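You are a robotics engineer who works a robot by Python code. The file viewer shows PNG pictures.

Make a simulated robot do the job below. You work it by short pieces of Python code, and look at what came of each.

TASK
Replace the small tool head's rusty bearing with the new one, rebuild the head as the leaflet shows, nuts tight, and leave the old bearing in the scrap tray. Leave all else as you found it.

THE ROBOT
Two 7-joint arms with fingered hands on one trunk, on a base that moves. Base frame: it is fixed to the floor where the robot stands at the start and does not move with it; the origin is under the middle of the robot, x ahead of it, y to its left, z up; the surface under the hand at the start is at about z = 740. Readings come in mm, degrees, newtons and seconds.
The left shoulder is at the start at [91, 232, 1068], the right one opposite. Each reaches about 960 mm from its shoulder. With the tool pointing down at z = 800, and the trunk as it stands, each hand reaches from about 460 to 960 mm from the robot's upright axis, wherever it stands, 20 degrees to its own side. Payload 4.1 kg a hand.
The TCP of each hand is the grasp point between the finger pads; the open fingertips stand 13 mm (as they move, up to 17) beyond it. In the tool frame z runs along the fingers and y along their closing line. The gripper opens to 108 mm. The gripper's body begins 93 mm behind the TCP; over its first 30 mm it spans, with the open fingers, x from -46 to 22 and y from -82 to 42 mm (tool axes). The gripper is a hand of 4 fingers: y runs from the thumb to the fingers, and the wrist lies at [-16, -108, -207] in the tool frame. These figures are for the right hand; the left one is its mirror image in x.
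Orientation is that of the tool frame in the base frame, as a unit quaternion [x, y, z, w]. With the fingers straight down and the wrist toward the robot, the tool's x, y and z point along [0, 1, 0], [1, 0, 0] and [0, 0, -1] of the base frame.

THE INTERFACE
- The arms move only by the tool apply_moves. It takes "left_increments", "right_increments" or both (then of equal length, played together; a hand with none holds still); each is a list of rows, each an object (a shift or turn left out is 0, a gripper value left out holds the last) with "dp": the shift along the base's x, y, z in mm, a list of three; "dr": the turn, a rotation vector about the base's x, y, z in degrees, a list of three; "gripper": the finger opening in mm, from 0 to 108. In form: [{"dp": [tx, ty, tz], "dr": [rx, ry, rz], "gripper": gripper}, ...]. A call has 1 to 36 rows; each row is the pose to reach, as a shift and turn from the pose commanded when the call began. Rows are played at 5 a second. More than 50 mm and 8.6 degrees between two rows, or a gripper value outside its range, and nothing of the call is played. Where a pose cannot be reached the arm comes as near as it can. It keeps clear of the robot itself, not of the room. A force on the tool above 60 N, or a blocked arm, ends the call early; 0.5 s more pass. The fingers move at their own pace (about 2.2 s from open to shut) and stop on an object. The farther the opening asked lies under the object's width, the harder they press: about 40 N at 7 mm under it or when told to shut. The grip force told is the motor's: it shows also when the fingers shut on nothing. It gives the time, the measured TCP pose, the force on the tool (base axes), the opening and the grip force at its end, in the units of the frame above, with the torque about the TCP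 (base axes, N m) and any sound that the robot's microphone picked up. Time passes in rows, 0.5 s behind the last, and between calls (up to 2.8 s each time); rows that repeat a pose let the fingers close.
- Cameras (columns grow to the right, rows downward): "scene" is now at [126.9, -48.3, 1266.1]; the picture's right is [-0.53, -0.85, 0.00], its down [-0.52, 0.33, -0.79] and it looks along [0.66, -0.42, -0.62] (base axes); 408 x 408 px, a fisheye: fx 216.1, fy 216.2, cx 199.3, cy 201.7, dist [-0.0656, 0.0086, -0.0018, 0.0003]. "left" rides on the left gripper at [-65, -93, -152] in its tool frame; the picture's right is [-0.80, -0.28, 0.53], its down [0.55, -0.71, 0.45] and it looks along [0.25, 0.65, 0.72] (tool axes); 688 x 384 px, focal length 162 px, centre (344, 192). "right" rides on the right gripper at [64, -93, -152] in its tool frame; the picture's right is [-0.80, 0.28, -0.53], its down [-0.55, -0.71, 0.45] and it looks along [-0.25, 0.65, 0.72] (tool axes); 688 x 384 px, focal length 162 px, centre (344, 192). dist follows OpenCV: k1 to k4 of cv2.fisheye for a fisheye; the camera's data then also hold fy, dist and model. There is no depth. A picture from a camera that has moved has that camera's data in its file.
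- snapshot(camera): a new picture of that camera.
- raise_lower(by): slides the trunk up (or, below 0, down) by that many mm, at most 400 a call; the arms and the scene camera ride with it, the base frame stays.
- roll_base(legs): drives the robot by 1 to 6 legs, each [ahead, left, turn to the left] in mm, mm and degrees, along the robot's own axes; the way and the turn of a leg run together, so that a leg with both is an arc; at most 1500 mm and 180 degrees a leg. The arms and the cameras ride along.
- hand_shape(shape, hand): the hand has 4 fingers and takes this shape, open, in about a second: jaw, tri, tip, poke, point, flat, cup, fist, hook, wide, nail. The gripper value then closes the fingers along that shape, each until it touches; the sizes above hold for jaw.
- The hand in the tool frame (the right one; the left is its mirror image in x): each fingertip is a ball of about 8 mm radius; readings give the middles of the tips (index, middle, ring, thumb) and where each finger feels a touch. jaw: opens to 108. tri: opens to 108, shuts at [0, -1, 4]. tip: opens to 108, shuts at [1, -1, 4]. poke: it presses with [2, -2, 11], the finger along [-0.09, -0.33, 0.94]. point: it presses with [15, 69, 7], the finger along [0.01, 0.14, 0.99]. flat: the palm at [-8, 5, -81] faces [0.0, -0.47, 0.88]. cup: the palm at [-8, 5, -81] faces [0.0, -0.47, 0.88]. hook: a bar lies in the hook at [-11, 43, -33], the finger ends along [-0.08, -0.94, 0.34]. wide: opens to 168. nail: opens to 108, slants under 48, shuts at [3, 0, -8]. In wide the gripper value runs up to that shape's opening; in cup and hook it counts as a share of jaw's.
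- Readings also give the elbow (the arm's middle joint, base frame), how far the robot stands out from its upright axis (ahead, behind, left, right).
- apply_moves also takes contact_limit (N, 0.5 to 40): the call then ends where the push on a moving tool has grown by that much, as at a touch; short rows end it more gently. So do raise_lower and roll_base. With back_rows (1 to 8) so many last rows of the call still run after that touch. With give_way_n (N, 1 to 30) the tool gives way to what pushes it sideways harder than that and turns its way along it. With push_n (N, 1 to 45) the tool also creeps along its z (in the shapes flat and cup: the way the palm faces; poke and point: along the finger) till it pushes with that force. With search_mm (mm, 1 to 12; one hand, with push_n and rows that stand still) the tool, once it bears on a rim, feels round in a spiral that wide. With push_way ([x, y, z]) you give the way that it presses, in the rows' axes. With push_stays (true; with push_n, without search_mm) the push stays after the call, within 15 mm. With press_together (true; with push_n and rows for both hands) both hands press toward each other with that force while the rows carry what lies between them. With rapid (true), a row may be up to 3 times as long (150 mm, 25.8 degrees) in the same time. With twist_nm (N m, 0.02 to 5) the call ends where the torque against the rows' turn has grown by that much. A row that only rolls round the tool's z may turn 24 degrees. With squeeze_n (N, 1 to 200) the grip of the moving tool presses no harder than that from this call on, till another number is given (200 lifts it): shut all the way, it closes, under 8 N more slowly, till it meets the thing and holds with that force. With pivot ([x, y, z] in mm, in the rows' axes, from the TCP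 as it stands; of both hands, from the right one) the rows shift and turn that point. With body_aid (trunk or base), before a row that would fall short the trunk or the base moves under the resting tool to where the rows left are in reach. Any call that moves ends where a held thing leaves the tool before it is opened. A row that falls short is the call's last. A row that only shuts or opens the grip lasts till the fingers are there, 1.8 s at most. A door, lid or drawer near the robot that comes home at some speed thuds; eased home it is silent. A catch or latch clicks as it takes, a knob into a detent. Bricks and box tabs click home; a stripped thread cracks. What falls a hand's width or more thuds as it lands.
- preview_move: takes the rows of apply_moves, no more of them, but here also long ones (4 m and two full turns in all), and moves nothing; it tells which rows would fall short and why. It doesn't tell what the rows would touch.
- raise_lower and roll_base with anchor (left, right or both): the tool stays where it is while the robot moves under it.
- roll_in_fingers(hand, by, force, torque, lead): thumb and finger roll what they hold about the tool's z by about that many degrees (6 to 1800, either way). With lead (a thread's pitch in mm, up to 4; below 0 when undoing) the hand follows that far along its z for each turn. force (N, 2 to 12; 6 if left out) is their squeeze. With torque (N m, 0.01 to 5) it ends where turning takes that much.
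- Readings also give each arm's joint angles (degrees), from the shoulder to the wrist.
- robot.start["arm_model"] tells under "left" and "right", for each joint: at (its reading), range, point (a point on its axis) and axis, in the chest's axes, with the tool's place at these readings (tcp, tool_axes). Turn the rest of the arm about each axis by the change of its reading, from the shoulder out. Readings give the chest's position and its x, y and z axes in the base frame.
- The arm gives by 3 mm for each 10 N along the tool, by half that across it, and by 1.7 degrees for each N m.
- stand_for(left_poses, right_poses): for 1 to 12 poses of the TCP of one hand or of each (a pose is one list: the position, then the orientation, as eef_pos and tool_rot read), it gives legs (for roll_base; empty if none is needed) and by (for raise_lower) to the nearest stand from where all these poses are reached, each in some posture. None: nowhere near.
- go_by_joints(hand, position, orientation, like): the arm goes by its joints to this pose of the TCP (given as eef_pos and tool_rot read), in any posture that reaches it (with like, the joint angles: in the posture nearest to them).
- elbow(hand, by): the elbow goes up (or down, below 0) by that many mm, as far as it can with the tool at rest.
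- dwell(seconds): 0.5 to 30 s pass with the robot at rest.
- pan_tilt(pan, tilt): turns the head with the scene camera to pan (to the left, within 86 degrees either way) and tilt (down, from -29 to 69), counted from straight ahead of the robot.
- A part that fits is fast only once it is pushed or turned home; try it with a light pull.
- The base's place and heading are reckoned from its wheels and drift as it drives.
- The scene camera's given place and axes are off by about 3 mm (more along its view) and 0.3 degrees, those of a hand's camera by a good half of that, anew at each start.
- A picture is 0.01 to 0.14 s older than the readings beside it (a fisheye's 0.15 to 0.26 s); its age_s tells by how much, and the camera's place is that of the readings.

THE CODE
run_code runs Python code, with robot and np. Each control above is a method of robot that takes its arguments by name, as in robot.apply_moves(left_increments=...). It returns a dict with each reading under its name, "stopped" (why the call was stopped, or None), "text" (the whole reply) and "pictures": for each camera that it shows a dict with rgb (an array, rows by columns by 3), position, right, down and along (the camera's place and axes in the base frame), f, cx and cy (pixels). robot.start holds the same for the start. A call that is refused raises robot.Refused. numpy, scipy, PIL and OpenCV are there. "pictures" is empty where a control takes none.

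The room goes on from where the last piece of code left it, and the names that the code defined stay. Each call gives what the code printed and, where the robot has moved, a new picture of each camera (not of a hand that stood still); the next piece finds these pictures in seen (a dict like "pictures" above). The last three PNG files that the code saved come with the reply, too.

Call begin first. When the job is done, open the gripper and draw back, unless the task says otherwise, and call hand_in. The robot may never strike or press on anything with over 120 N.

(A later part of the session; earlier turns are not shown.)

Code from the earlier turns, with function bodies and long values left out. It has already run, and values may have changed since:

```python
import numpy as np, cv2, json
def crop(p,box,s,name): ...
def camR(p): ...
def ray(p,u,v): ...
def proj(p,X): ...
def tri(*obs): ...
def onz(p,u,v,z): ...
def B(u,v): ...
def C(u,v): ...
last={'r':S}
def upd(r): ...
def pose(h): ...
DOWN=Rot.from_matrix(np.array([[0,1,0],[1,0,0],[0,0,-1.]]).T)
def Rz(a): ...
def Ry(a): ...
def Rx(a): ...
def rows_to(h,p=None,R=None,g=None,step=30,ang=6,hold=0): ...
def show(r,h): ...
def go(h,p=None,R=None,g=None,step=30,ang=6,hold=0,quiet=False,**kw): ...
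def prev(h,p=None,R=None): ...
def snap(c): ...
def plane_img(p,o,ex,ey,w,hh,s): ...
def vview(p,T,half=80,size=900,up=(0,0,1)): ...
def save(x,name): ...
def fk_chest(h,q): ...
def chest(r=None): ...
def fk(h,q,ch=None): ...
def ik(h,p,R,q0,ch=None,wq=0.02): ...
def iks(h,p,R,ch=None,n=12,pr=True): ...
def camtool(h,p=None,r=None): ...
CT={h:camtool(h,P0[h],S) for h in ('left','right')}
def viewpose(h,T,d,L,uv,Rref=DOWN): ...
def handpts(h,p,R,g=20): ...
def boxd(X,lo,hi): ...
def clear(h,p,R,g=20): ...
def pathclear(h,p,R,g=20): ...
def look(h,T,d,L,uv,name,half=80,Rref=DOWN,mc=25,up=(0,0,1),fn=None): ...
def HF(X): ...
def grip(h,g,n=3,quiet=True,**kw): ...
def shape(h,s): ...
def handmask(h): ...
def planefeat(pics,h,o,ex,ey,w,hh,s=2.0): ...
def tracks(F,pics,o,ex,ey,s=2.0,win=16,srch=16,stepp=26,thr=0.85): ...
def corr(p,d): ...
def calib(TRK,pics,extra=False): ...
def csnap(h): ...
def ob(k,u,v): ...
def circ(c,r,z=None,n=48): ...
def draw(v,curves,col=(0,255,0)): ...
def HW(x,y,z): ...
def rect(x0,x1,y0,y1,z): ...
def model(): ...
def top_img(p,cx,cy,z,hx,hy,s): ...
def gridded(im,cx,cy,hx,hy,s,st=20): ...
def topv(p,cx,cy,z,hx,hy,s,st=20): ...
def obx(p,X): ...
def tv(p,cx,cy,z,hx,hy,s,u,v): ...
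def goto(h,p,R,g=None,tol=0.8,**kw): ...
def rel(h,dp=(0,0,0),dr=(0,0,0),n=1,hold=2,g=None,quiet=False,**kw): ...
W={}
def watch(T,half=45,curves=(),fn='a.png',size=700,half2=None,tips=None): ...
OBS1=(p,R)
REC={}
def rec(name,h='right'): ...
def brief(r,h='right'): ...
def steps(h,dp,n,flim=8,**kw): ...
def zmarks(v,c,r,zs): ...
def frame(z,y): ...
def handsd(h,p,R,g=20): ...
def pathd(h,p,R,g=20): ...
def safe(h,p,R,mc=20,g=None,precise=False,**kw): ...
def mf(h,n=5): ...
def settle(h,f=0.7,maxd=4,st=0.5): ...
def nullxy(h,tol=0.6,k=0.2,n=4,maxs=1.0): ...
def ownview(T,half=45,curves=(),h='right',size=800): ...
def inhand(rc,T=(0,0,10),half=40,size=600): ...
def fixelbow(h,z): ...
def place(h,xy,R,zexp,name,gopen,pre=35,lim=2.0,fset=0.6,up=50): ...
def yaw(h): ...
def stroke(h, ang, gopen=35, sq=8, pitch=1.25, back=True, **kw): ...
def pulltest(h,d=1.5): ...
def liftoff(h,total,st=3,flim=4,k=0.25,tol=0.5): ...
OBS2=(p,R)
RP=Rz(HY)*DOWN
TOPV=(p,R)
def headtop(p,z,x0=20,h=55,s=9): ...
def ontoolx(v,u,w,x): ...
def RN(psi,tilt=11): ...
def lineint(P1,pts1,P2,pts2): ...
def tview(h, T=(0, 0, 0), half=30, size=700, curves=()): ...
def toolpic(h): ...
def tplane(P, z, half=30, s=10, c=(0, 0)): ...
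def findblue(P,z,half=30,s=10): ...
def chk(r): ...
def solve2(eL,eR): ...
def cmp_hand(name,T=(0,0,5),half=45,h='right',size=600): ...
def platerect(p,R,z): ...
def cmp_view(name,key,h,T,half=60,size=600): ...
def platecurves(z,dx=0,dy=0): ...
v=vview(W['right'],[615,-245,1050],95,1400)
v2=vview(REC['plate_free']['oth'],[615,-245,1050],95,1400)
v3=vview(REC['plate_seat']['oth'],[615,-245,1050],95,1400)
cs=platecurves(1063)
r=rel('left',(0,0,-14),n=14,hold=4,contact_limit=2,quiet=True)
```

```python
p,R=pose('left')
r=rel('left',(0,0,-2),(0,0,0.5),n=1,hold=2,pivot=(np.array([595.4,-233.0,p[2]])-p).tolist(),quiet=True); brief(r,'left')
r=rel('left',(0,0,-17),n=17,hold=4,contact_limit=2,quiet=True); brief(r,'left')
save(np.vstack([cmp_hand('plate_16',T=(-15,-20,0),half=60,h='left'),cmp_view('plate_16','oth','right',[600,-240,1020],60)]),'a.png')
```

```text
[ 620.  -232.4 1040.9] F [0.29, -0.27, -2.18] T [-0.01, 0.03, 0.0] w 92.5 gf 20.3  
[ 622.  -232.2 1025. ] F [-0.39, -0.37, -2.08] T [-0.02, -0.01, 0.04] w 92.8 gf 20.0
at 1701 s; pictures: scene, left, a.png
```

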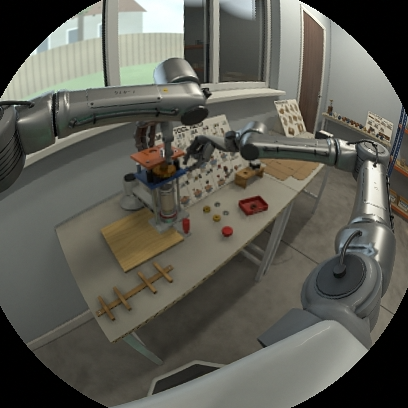

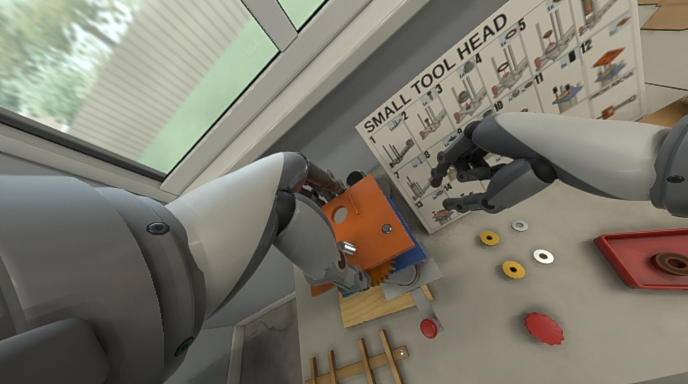

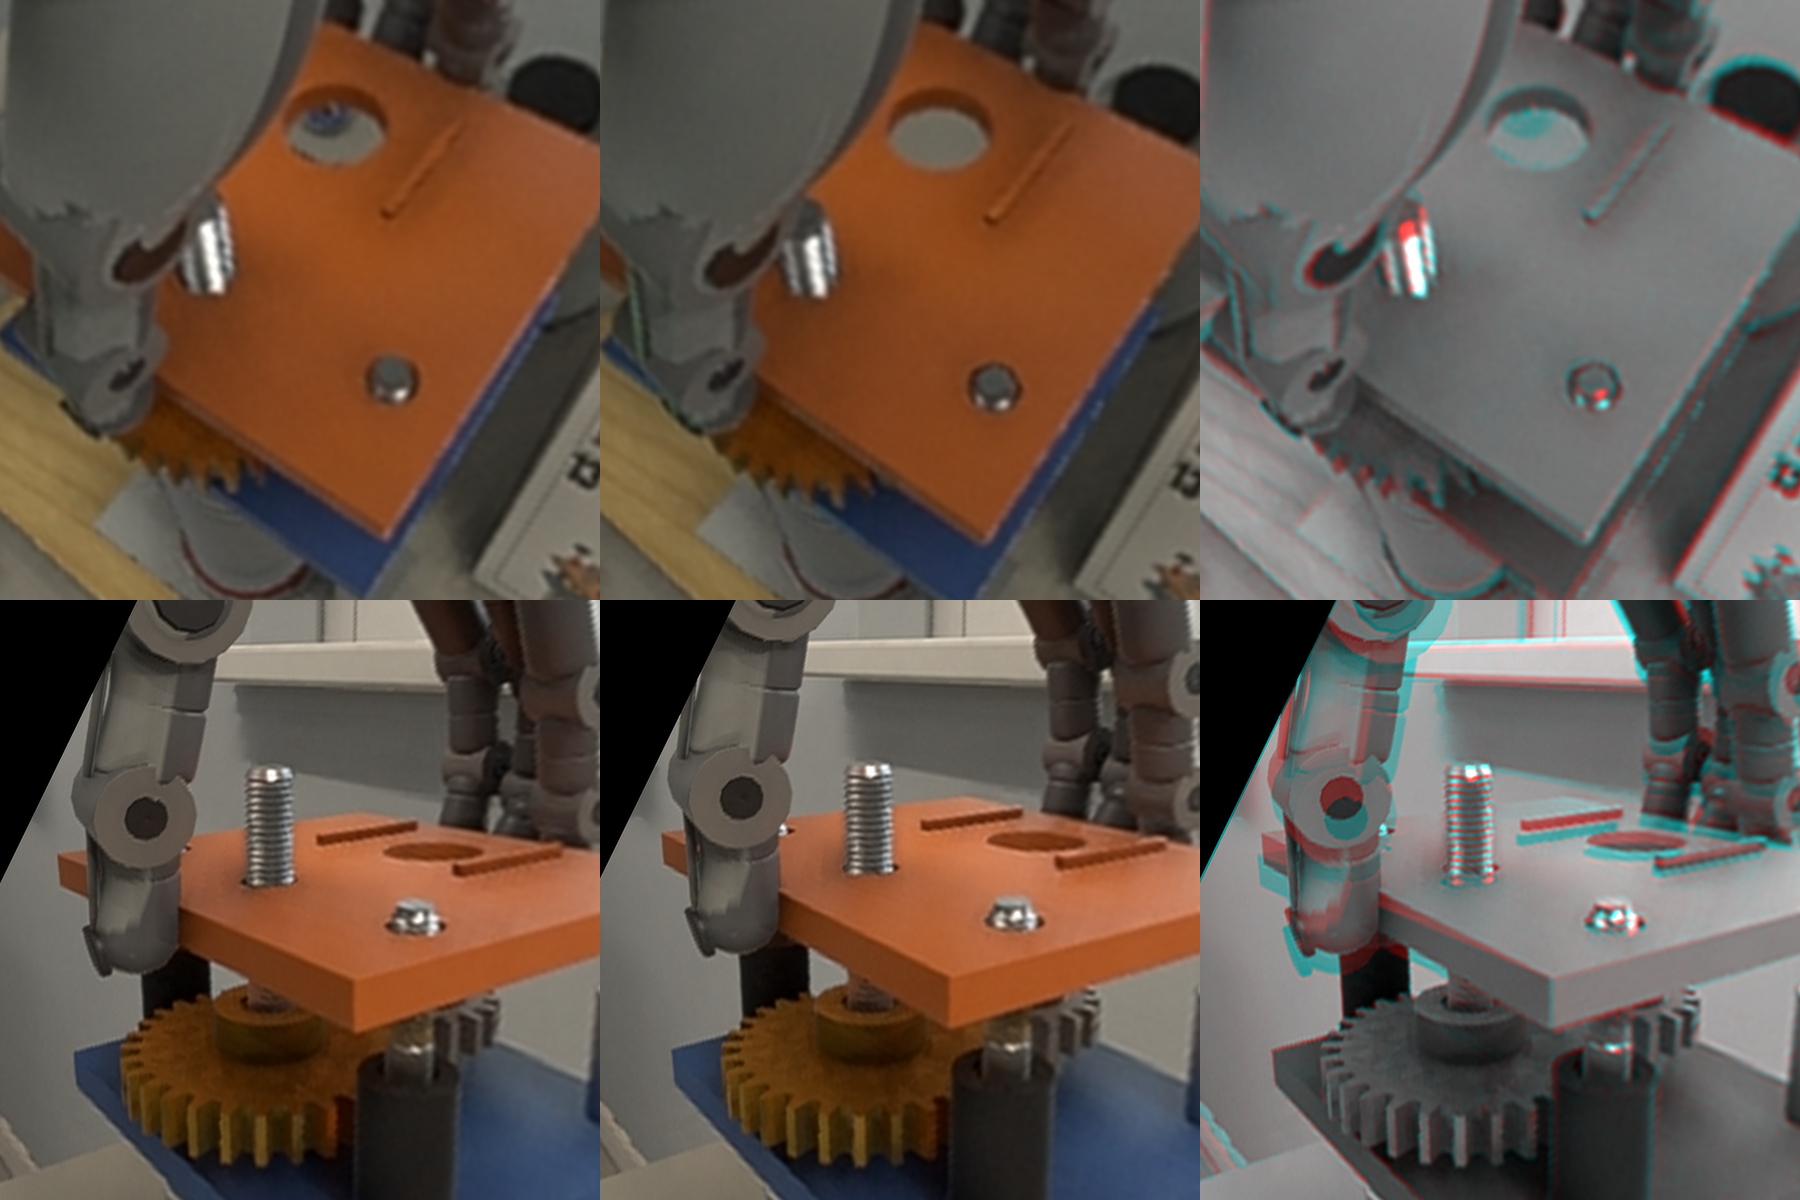

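```python
r=rel('left',(0,0,-16),n=12,hold=4,contact_limit=2,quiet=True); brief(r,'left')
ok=settle('left',f=0.8,maxd=5,st=0.7); print(ok,last['r'].get('left_touch'))
save(np.vstack([cmp_hand('plate_seat',T=(-15,-20,0),half=60,h='left'),cmp_view('plate_seat','oth','right',[605,-240,1005],70)]),'a.png')
```

```text
[ 620.2 -231.9 1009.9] F [1.0, 0.1, -2.7] T [-0.01, 0.01, -0.01] w 94.6 gf 20.2 stopped in row 13 (left hand): the force on the tool changed by as much as was asked; the commanded pose now lies on the row's line, as far along as the tool got 
  settle [ 620.3 -231.9 1010. ] [-0. -0. -2.]
  settle [ 620.7 -232.  1007.7] [ 0.1 -0.1 -2.4]
  settle [ 619.8 -231.8 1007.9] [-0.  -0.1 -1.9]
  settle [ 619.9 -231.4 1005.6] [-0.2 -0.6 -1.7]
  settle [ 621.4 -232.3 1005.3] [-0.2  0.3 -1.2]
  settle [ 621.3 -232.4 1005.3] [-0.3 -0.1 -1.4]
  settle [ 621.3 -231.8 1005. ] [-0.8 -0.5 -0.6]
  settle [ 619.7 -232.3 1005. ] [ 0.3  0.  -0.3]
False [[-9.1, 48.1, -0.7], [9.0, 47.8, 4.4], [27.2, 47.9, 1.5], [5.6, -48.0, 0.8]]
at 1722 s; pictures: scene, left, a.png
```

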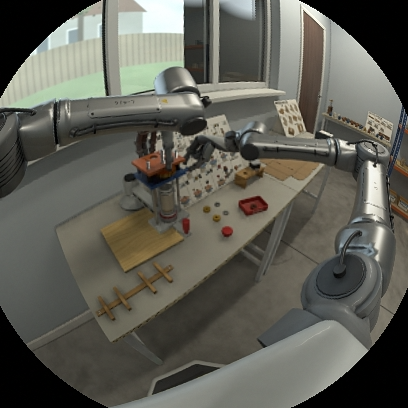

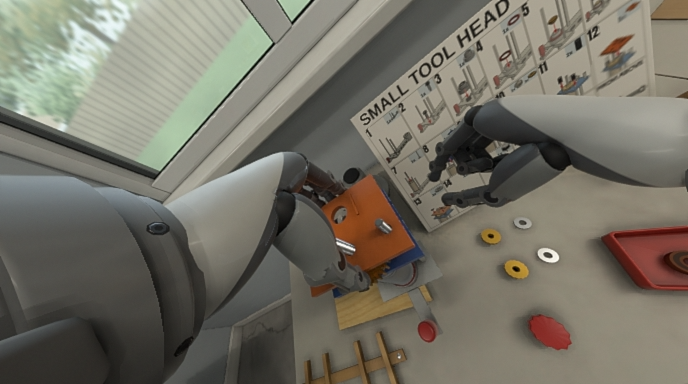

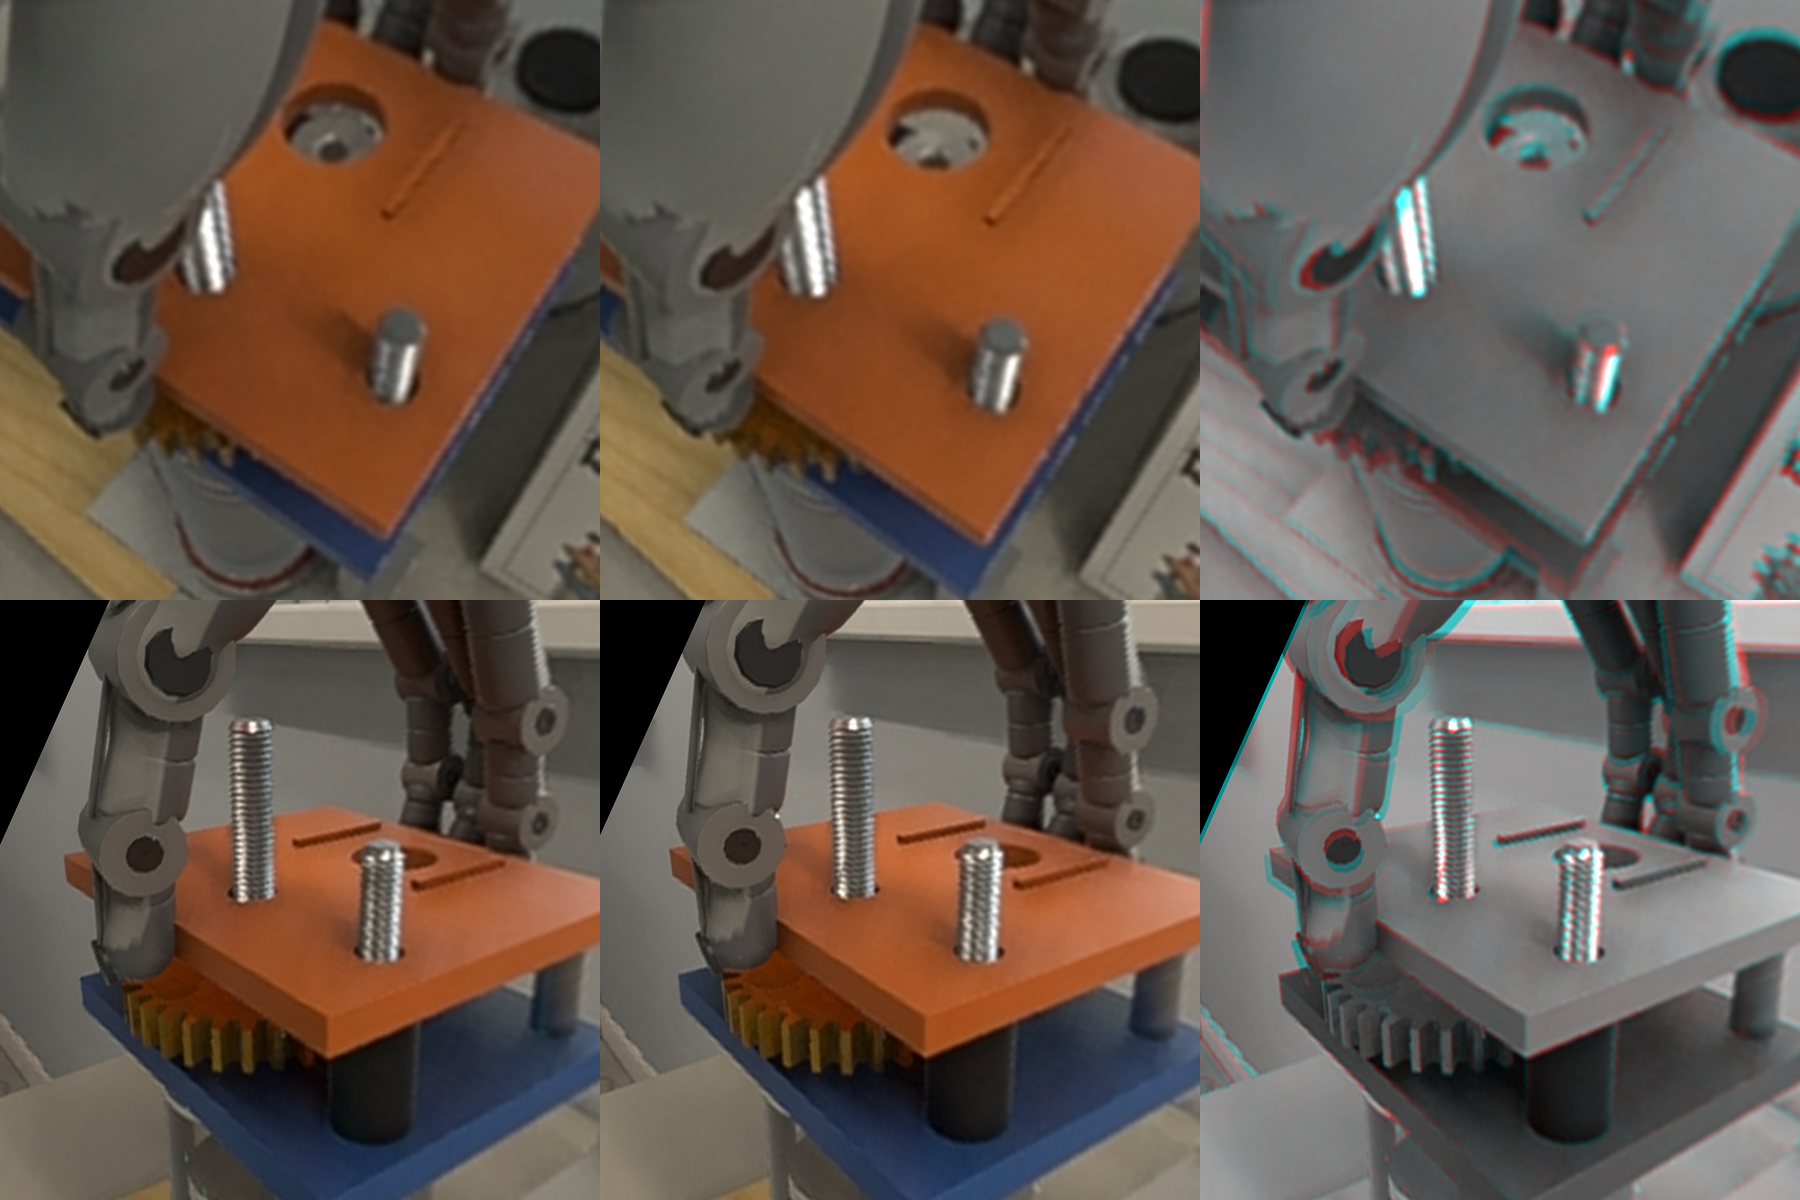

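```python
r=grip('left',108,n=5); brief(r,'left'); print(r.get('left_touch'))
r=rel('left',(0,0,25),n=5,hold=1,contact_limit=2.5,quiet=True); brief(r,'left'); chk(r)
r=rel('left',(0,0,60),n=4,hold=1,quiet=True); brief(r,'left'); chk(r)
safe('left',[590,-60,1085],RP,mc=5)
shape('left','tip'); grip('left',15,n=5)
safe('left',[620,-40,980],OBS1[1],mc=15)
safe('left',OBS1[0],OBS1[1],mc=10,precise=True)
safe('right',[620,-440,970],OBS2[1],mc=10)
safe('right',[640,-430,1020],TOPV[1],mc=10)
safe('right',TOPV[0]+[12,0,10],TOPV[1],mc=8,precise=True)
GT2=csnap('right'); print(GT2['position'])
save(np.hstack([headtop(GT2,1006.3,h=55,s=7),headtop(GT2,997.5,h=55,s=7)]),'a.png')
```

```text
[ 620.  -232.4 1004.9] F [0.37, 0.08, 0.31] T [-0.02, 0.0, -0.01] w 104.5 gf 0.2  
None
[ 621.6 -232.9 1028.8] F [0.0, 0.5, -0.1] T [-0.03, -0.02, -0.02] w 105.2 gf 0.0  
[ 620.8 -233.6 1088.8] F [-0.2, 0.3, -0.6] T [-0.02, 0.01, 0.01] w 105.2 gf 0.2  
left pos [ 588.9  -57.6 1084.2] rv [ 0.2 -0.2 10.7] F [-0.1, 0.4, -0.2] T [0.05, 0.0, 0.0] w 105.2 gf 0.0 stop None t 1729.0
    left joints allow a turn about the tool's z of: [170.0, -90.0]
left pos [621.7 -40.5 978.4] rv [-40.1 -17.2  -4.7] F [0.0, -0.4, 0.4] T [-0.03, -0.02, 0.02] w 15.1 gf 0.1 stop None t 1735.0
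    left joints allow a turn about the tool's z of: [360.0, -80.0]
left pos [ 669.2 -126.7  949.7] rv [-40.4 -17.   -4.2] F [-0.1, 0.0, -0.1] T [-0.01, 0.01, -0.01] w 15.1 gf 0.1 stop None t 1738.3
    left_mean force: [-0.03, -0.33, 0.43] | right_mean force: [0.21, 0.27, -0.12] | left joints allow a turn about the tool's z of: [360.0, -90.0]
right pos [ 620.9 -439.4  970.7] rv [ 37.5 -14.3   5.5] F [-0.2, 0.2, -0.1] T [0.0, 0.0, -0.01] w 17.6 gf 0.0 stop None t 1739.7
    right joints allow a turn about the tool's z of: [0.0, -110.0]
right pos [ 640.7 -429.8 1020.9] rv [-25.3  17.4  -0.2] F [0.3, -0.4, -0.2] T [-0.02, -0.01, 0.0] w 17.6 gf 0.2 stop None t 1742.7
    right joints allow a turn about the tool's z of: [130.0, -100.0]
right pos [ 674.9 -364.3 1009.8] rv [-25.4  16.9   0.2] F [0.7, -0.3, -0.4] T [0.03, 0.01, 0.02] w 17.6 gf 0.1 stop None t 1744.8
    left_mean force: [0.41, 0.12, -0.59] | right_mean force: [-0.22, 0.29, 0.03] | right joints allow a turn about the tool's z of: [120.0, -90.0]
[ 622.9 -233.5 1138.6]
at 1745 s; pictures: scene, right, left, a.png
```

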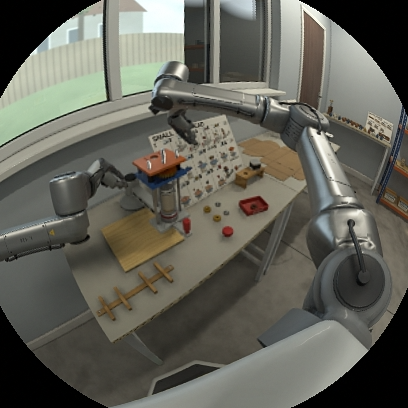

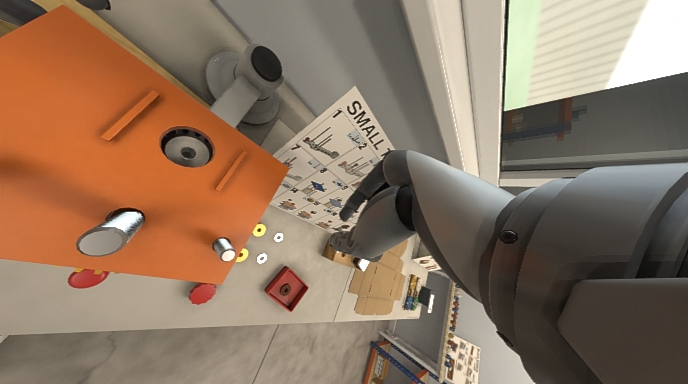

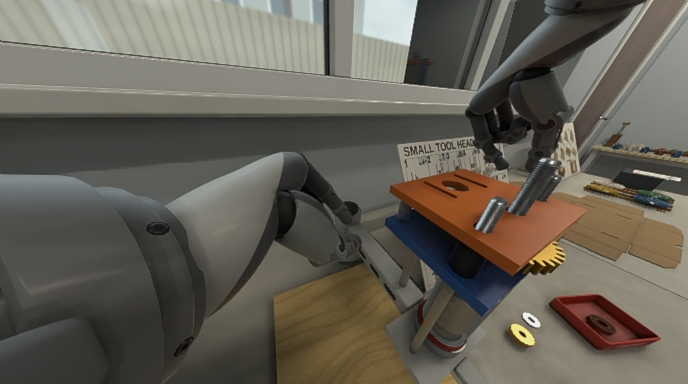

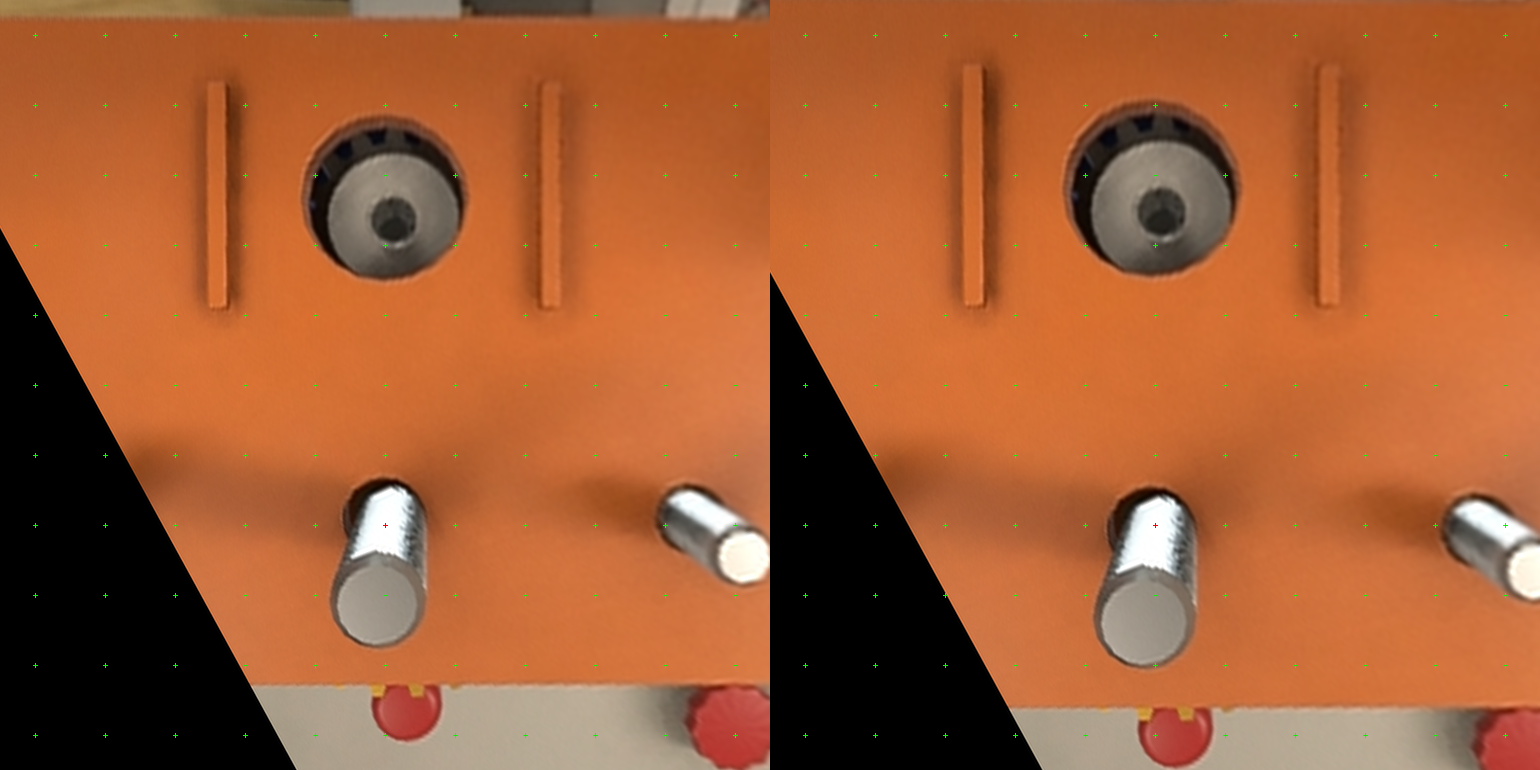

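```python
for k in ('washL_seat','washL_free','washL_table','washR_seat','washR_free','washR_table'):
    q=REC[k]['r']; print(k,q['right_eef_pos'],(REC[k]['R']*DOWN.inv()).as_rotvec(degrees=True),q.get('right_touch'),q['right_gripper_width'],q['right_gripper_force'])
def recpic(name,h='right'):
    c,M=CT[h]; return {'rgb':REC[name]['own']['rgb'],'position':np.array(c,float),'right':M[0],'down':M[1],'along':M[2],'f':162.4,'cx':344,'cy':192}
def findring(P,z,radii,half=25,s=10,c=(0,0),rng=8,drawit=True):
    im=tplane(P,z,half,s,c); g=cv2.GaussianBlur(im.astype(np.float32),(0,0),s*0.35)
    gx=cv2.Sobel(g,cv2.CV_32F,1,0); gy=cv2.Sobel(g,cv2.CV_32F,0,1)
    best=(-1,0,0); a=np.linspace(0,2*np.pi,72,endpoint=False); ca,sa=np.cos(a),np.sin(a)
    for dj in range(-rng*s,rng*s+1,2):
        for di in range(-rng*s,rng*s+1,2):
            sc=0
            for rr in radii:
                X=np.clip(np.round(half*s+di+rr*s*ca).astype(int),0,im.shape[1]-1); Y=np.clip(np.round(half*s+dj+rr*s*sa).astype(int),0,im.shape[0]-1)
                d=np.linalg.norm(gx[Y,X]*ca[:,None]+gy[Y,X]*sa[:,None],axis=1); sc+=np.sqrt(d).mean()
            if sc>best[0]: best=(sc,di,dj)
    i,j=half*s+best[1],half*s+best[2]
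    if drawit:
        for rr in radii: cv2.circle(im,(i,j),int(rr*s),(0,255,0),1)
        cv2.drawMarker(im,(int((half+c[0])*s),int((half+c[1])*s)),(255,0,0),cv2.MARKER_CROSS,15,1)
    return np.array([c[0]-best[1]/s,c[1]-best[2]/s]),im
ims=[]
for k in ('washL_seat','washL_table','washR_seat','washR_table'):
    c,im=findring(recpic(k),-3.3,(11,4.3)); print(k,c); ims.append(im)
save(np.hstack(ims),'b.png')
safe('right',[640,-430,1020],TOPV[1],mc=8)
RWL=Rz(35)*DOWN
safe('right',[620,-450,900],RWL,mc=10)
shape('right','nail'); grip('right',31,n=4)
safe('right',[637.3,-453,790],RWL,mc=5)
goto('right',[637.3,-453,752],RWL)
P=toolpic('right'); c,im=findring(P,pose('right')[0][2]-745.3,(11,4.3)); print(c); save(im,'a.png')
```

```text
washL_seat [587.2, -188.3, 1007.6] [-0.1 -0.2 34.6] [[-2.7, 11.2, -0.6], None, None, [0.0, -10.2, -2.7]] 13.3 4.7
washL_free [586.1, -188.6, 1031.0] [ 0.  -0.2 34.5] [[-2.4, 11.4, -0.9], None, None, [-3.5, -8.9, -1.8]] 12.6 3.3
washL_table [636.5, -453.5, 742.4] [-0.2  0.  34.8] [[0.3, 12.4, -2.0], None, None, [-2.6, -9.2, -1.2]] 12.1 4.7
washR_seat [604.6, -273.1, 1009.1] [-0.1 -0.1 -7.7] [[0.5, 12.1, -2.9], None, None, [-0.8, -10.0, -2.5]] 16.1 6.1
washR_free [603.6, -274.0, 1032.1] [-0.1  0.1 -7.9] [[1.0, 11.8, -0.8], None, None, [-1.0, -10.2, -1.3]] 14.5 2.8
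washR_table [579.6, -450.0, 743.6] [ 0.   0.  20.2] [[0.9, 11.9, -0.6], None, None, [-0.7, -9.4, -1.2]] 13.8 2.8
washL_seat [-4.8  8. ]
washL_table [-1.8  5.6]
washR_seat [-4.4  8. ]
washR_table [0.  1.6]
right pos [ 640.3 -429.2 1018.3] rv [-25.1  17.1   0.4] F [-0.1, 0.0, 0.3] T [0.0, -0.02, 0.0] w 17.6 gf 0.0 stop None t 1746.0
    right joints allow a turn about the tool's z of: [130.0, -100.0]
right pos [ 618.7 -450.3  899.6] rv [-0.4 -0.1 35.2] F [0.5, 0.4, 0.3] T [-0.03, 0.0, -0.05] w 17.6 gf 0.0 stop None t 1748.0
    right joints allow a turn about the tool's z of: [170.0, -160.0]
right pos [ 638.1 -453.8  792.2] rv [ 0.  -0.2 35. ] F [0.6, 0.4, 0.4] T [0.02, 0.0, 0.03] w 31.5 gf 0.1 stop None t 1753.2
    right joints allow a turn about the tool's z of: [170.0, -160.0]
right pos [ 637.  -453.1  752.3] rv [ 0.  -0.2 35. ] F [-0.3, 0.9, 0.4] T [0.02, 0.01, 0.03] w 31.5 gf 0.1 stop None t 1754.9
    left_mean force: [-0.38, 0.16, 0.05] | right_mean force: [-0.14, 0.14, -0.15] | right joints allow a turn about the tool's z of: [170.0, -160.0]
[-1.4  1.2]
at 1755 s; pictures: scene, right, b.png, a.png
```

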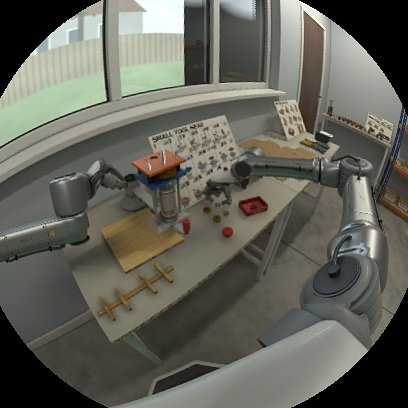

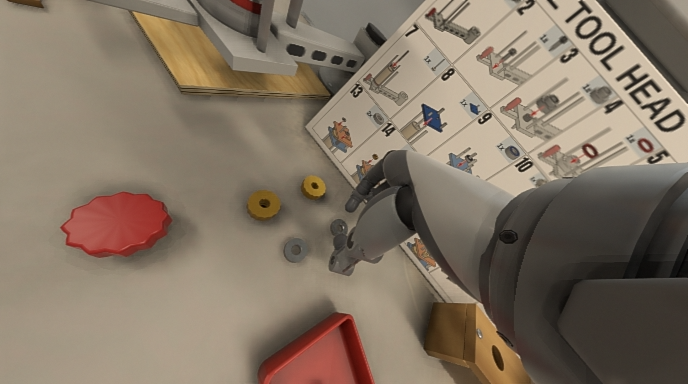

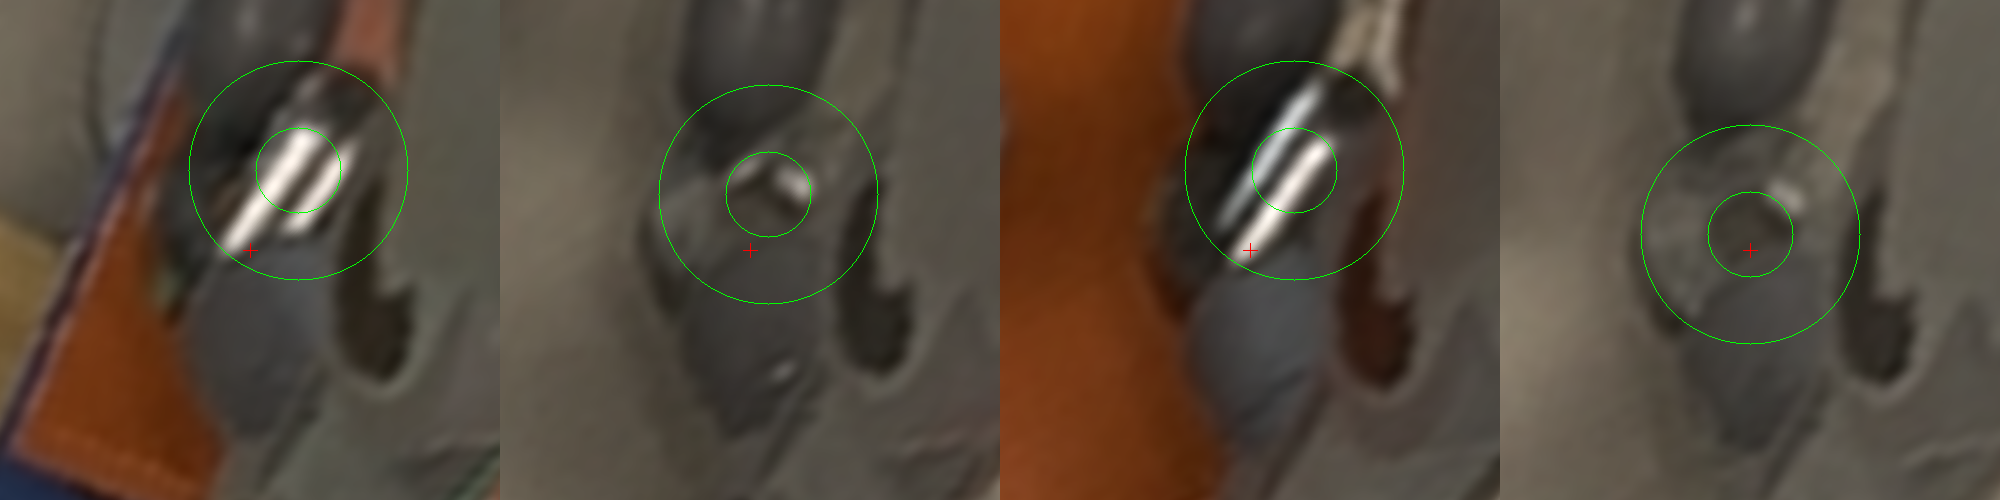

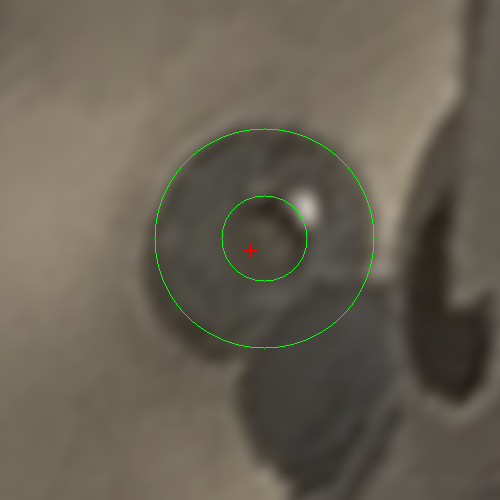

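```python
p,R=pose('right')
r=rel('right',R.apply([-2.0,0.3,0])+[0,0,-7.5],n=3,hold=3,quiet=True,contact_limit=3); brief(r)
r=upd(robot.apply_moves(right_increments=[{}]*8,push_n=3)); brief(r); print(r.get('right_touch'),r['right_fingertips'])
P=toolpic('right'); c,im=findring(P,-3.3,(11,4.3),rng=5); print(c); save(np.hstack([im,tplane(P,-3.3,25)]),'a.png')
```

```text
[ 639.1 -454.   745.2] F [-0.38, 0.19, -0.03] T [0.03, -0.01, 0.02] w 31.5 gf 0.1  
[ 638.3 -453.3  740.6] F [-0.12, 0.17, 1.34] T [0.09, -0.03, 0.02] w 31.4 gf 0.0  
[[4.8, 20.0, 0.6], None, None, None] [[1.6, 22.9, -7.8], [-10.5, -4.2, -49.8], [-27.0, -7.4, -59.6], [-0.1, -23.8, -8.7]]
[-0.2  1.6]
at 1758 s; pictures: scene, right, a.png
```

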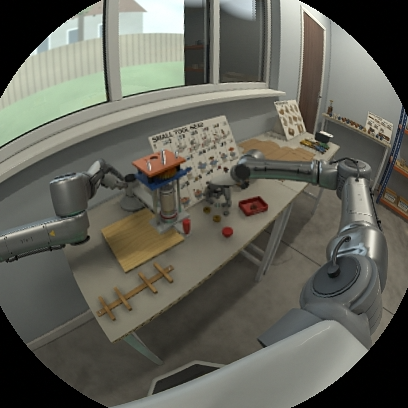

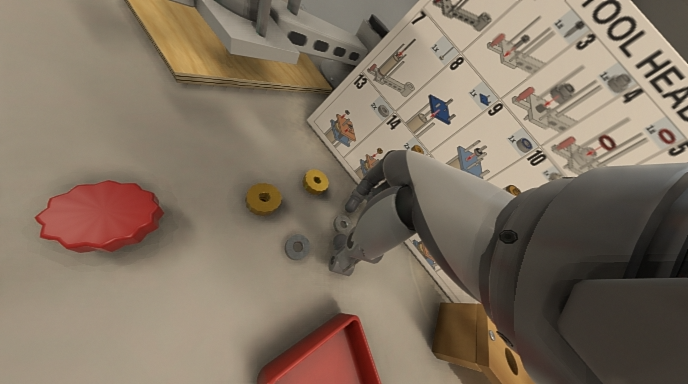

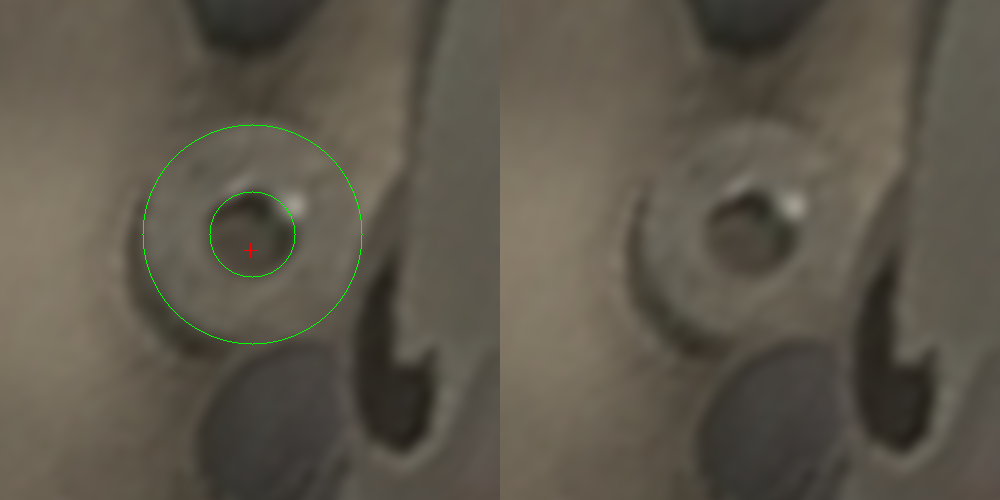

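```python
def pinch_test(h,z,radii,sq=5,wait=6):
    r=upd(robot.apply_moves(**{h+'_increments':[{'gripper':0}]*9},push_n=3,squeeze_n=sq)); brief(r,h); print(r.get(h+'_touch'))
    r=rel(h,(0,0,7),n=2,hold=2,quiet=True); brief(r,h); print(r.get(h+'_touch'))
    a=tplane(toolpic(h),z,25)
    rows=[{'dp':d} for d in ([-10,0,2],[-10,-10,2],[0,-10,8],[0,0,0],[0,0,0])]
    r=upd(robot.apply_moves(**{h+'_increments':rows}))
    r=upd(robot.dwell(seconds=wait)); brief(r,h); print(r.get(h+'_touch'))
    b=tplane(toolpic(h),z,25)
    ga=cv2.cvtColor(a,cv2.COLOR_RGB2GRAY); gb=cv2.cvtColor(b,cv2.COLOR_RGB2GRAY)
    save(np.hstack([a,b,np.dstack([ga,gb,gb])]),'a.png')
pinch_test('right',-3.3,(11,4.3))
```

```text
[ 639.5 -454.   741.8] F [0.33, 0.16, 3.4] T [0.0, 0.01, 0.03] w 14.9 gf 5.3  
[[1.1, 10.6, -2.2], None, None, [0.1, -9.5, -2.7]]
[ 638.1 -453.   746.6] F [-0.06, -0.04, -0.05] T [0.03, -0.04, 0.03] w 13.2 gf 3.5  
[[0.2, 11.4, 0.1], None, None, [-0.8, -8.5, -0.9]]
[ 638.4 -455.3  746.1] F [0.12, -0.04, 0.03] T [0.0, 0.0, 0.02] w 12.6 gf 2.9  
[[0.3, 12.2, -0.4], None, None, [-1.6, -8.8, -1.5]]
at 1769 s; pictures: scene, right, a.png
```

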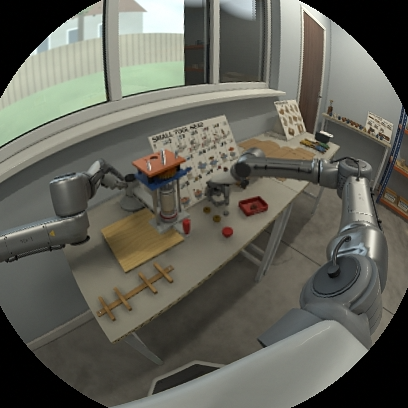

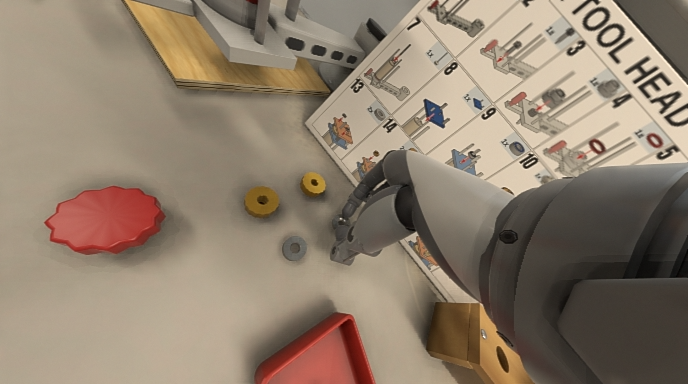

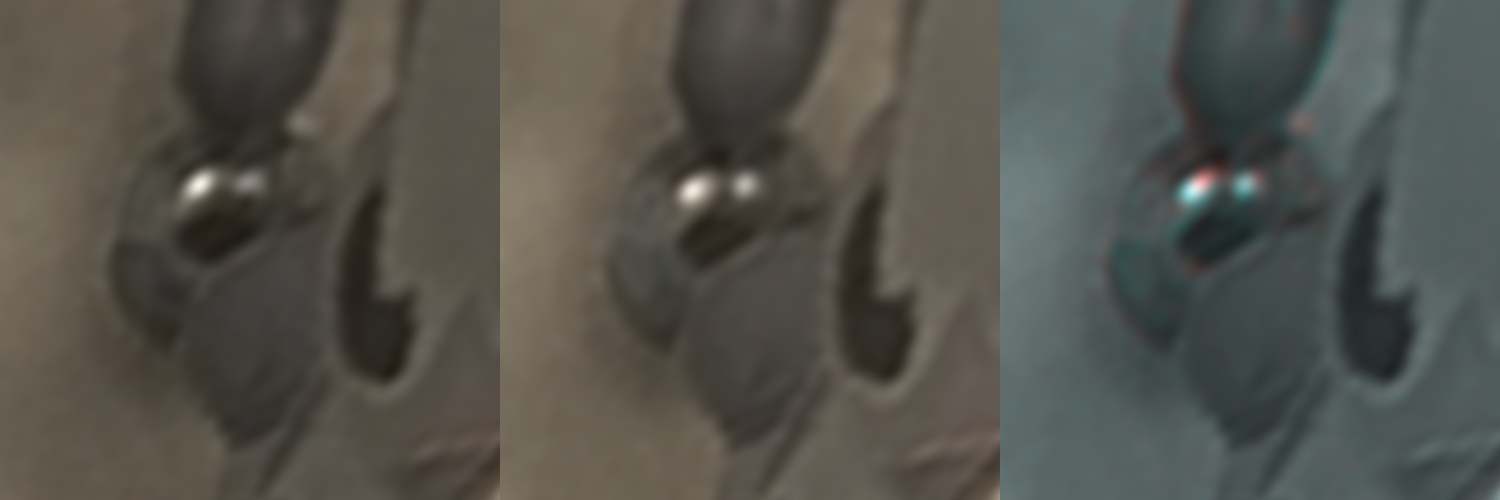

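```python
P=toolpic('right')
ims=[vview(q,(0,0,-2),20,450,up=(0,0,-1))['rgb'] for q in (recpic('washL_table'),recpic('washR_table'),recpic('washR_free'),P)]
p,R=pose('right'); W['left']=csnap('left')
b=vview(W['left'],p,30,450)['rgb']
v=vview(P,(0,0,-2),20,450,up=(0,0,-1))
c=draw(v,[circ([0,1.5,-3.3],11),circ([0,1.5,1.7],11),circ([0,1.5,-3.3],4.3),circ([0,1.5,1.7],4.3)])
save(np.vstack([np.hstack(ims[:3]),np.hstack([ims[3],c,b])]),'a.png')
```

```text
at 1769 s; pictures: a.png
```

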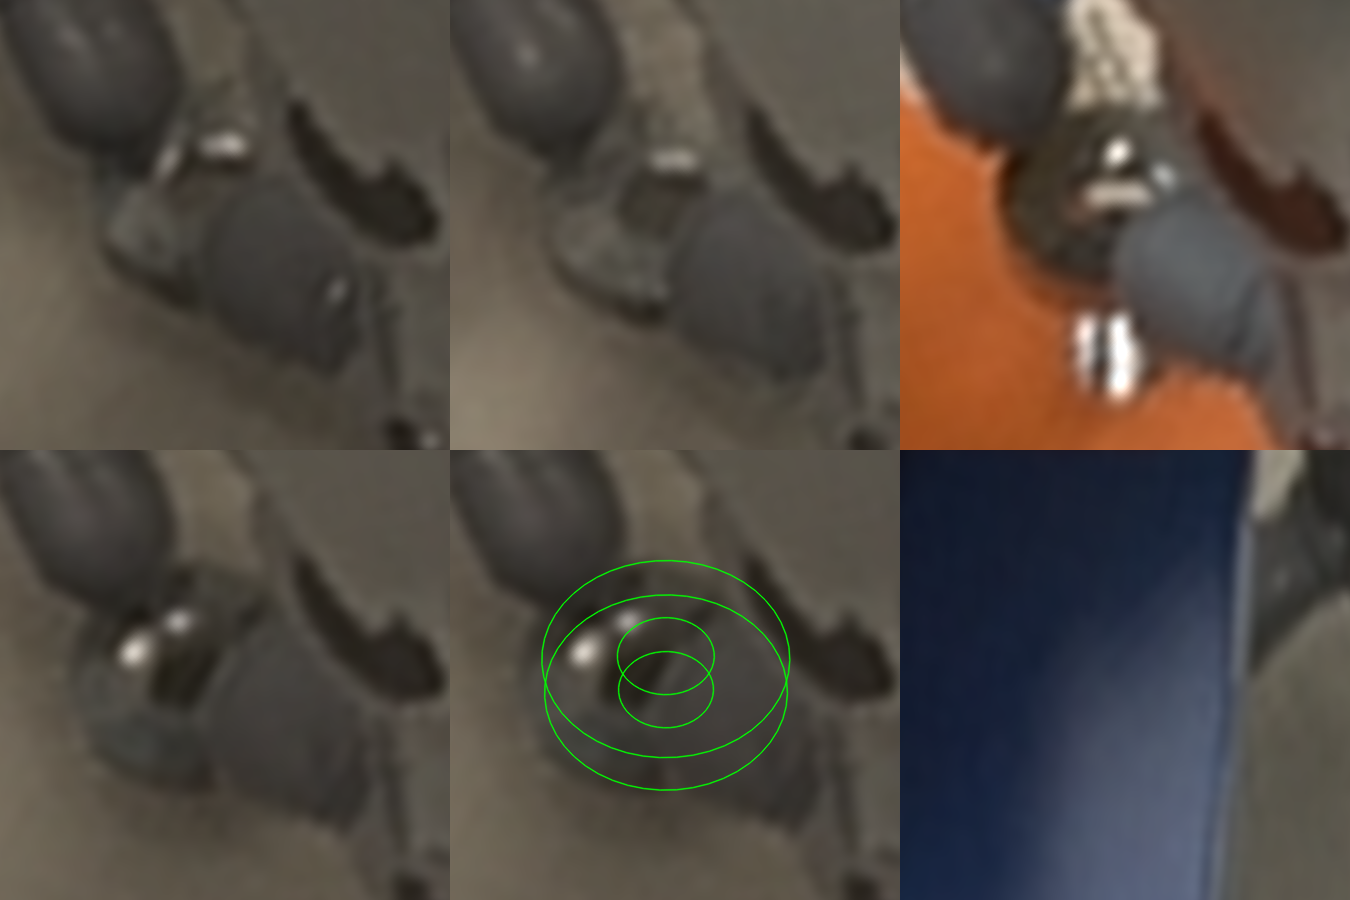

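```python
r=rel('right',(0,0,-5),n=5,hold=2,contact_limit=1.5,quiet=True); brief(r)
a=vview(toolpic('right'),(0,0,-2),20,450,up=(0,0,-1))['rgb']
r=grip('right',31,n=5); brief(r)
r=rel('right',(0,0,3),RWL.apply([-2,0,0]),n=1,hold=3,quiet=True); brief(r)
r=upd(robot.apply_moves(right_increments=[{}]*9,push_n=3)); brief(r); print(r.get('right_touch'),r['right_fingertips'])
P=toolpic('right'); c,im=findring(P,-3.3,(11,4.3),rng=6); print(c); save(np.hstack([cv2.resize(a,(500,500)),im,tplane(P,-3.3,25)]),'a.png')
```

```text
[ 638.9 -453.2  743.3] F [-0.2, -1.0, 2.3] T [0.03, 0.01, 0.02] w 12.7 gf 2.7 stopped in row 6 (right hand): the force on the tool changed by as much as was asked; the commanded pose now lies on the row's line, as far along as the tool got 
[ 638.8 -453.   742. ] F [0.19, 0.18, 0.25] T [-0.04, -0.01, 0.0] w 30.7 gf 0.1  
[ 638.8 -453.4  746.9] F [0.05, -0.02, -0.1] T [0.0, 0.01, 0.0] w 30.7 gf 0.0  
[ 639.7 -453.1  740.8] F [0.0, -0.04, 1.12] T [0.01, 0.02, -0.02] w 31.8 gf 0.0  
[None, None, None, [4.2, -19.6, 0.6]] [[2.2, 22.4, -8.0], [-8.6, -4.1, -51.0], [-26.4, -7.9, -60.2], [-0.1, -24.2, -9.0]]
[1.6 3.2]
at 1776 s; pictures: scene, right, a.png
```

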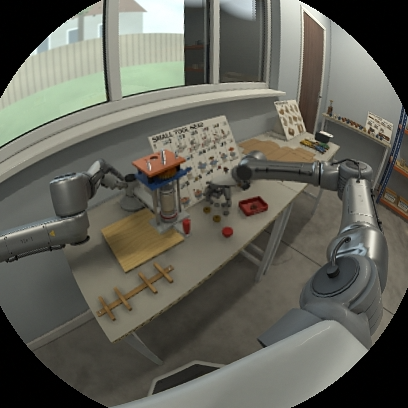

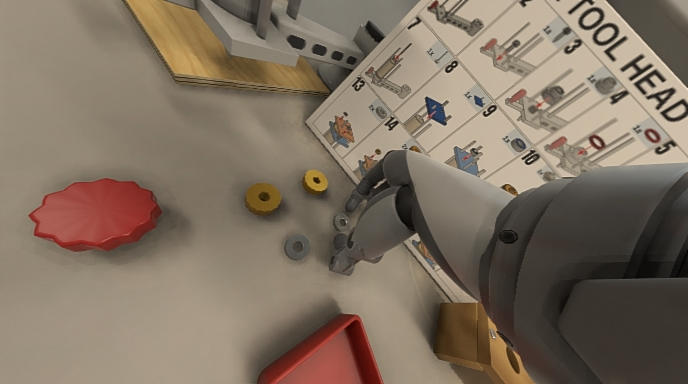

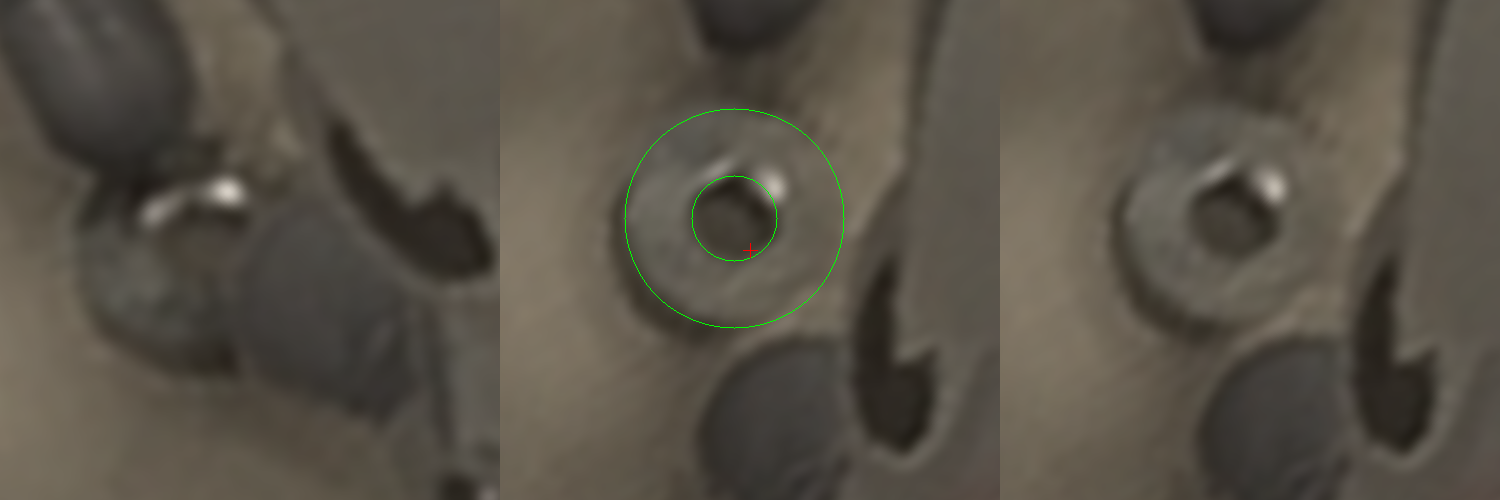

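```python
r=rel('right',RWL.apply([1.0,2.0,0])+[0,0,1.5],RWL.apply([0.8,0,0]),n=1,hold=3,quiet=True); brief(r)
r=upd(robot.apply_moves(right_increments=[{}]*10,push_n=3)); brief(r); print(r.get('right_touch'))
def zv(): return vview(toolpic('right'),(0,0,-2),20,450,up=(0,0,-1))['rgb']
P=toolpic('right'); c,im=findring(P,-3.3,(11,4.3),rng=5); print(c); a=zv()
r=upd(robot.apply_moves(right_increments=[{'gripper':0}]*9,push_n=3,squeeze_n=5)); brief(r); print(r.get('right_touch'))
b=zv()
r=rel('right',(0,0,7),n=2,hold=2,quiet=True); brief(r); print(r.get('right_touch'))
c=zv()
r=upd(robot.dwell(seconds=3)); brief(r); print(r.get('right_touch'))
save(np.hstack([a,b,c,zv()]),'a.png')
```

```text
[ 640.5 -451.1  741.7] F [-0.36, -0.59, 1.67] T [0.02, 0.05, 0.01] w 31.9 gf 0.1  
[ 640.4 -450.8  741.4] F [-0.8, -0.15, 2.8] T [0.01, 0.06, -0.01] w 30.5 gf 0.1  
[[5.0, 20.2, 1.0], None, None, [4.9, -19.6, -0.1]]
[0.6 1. ]
[ 640.7 -451.   741.4] F [0.16, 0.0, 3.16] T [-0.01, -0.02, -0.01] w 16.6 gf 5.5  
[[1.8, 11.0, -3.7], None, None, [0.2, -10.6, -4.7]]
[ 640.7 -451.7  745.9] F [0.14, 0.15, -0.25] T [0.01, 0.02, 0.0] w 15.7 gf 4.7  
[[-0.3, 11.6, -1.3], None, None, [-1.0, -10.6, -2.1]]
[ 640.7 -451.6  745.8] F [0.01, -0.14, -0.04] T [-0.01, 0.02, -0.03] w 15.3 gf 2.4  
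[[0.2, 10.8, -0.3], None, None, [-1.1, -9.3, -0.6]]
at 1785 s; pictures: scene, right, a.png
```

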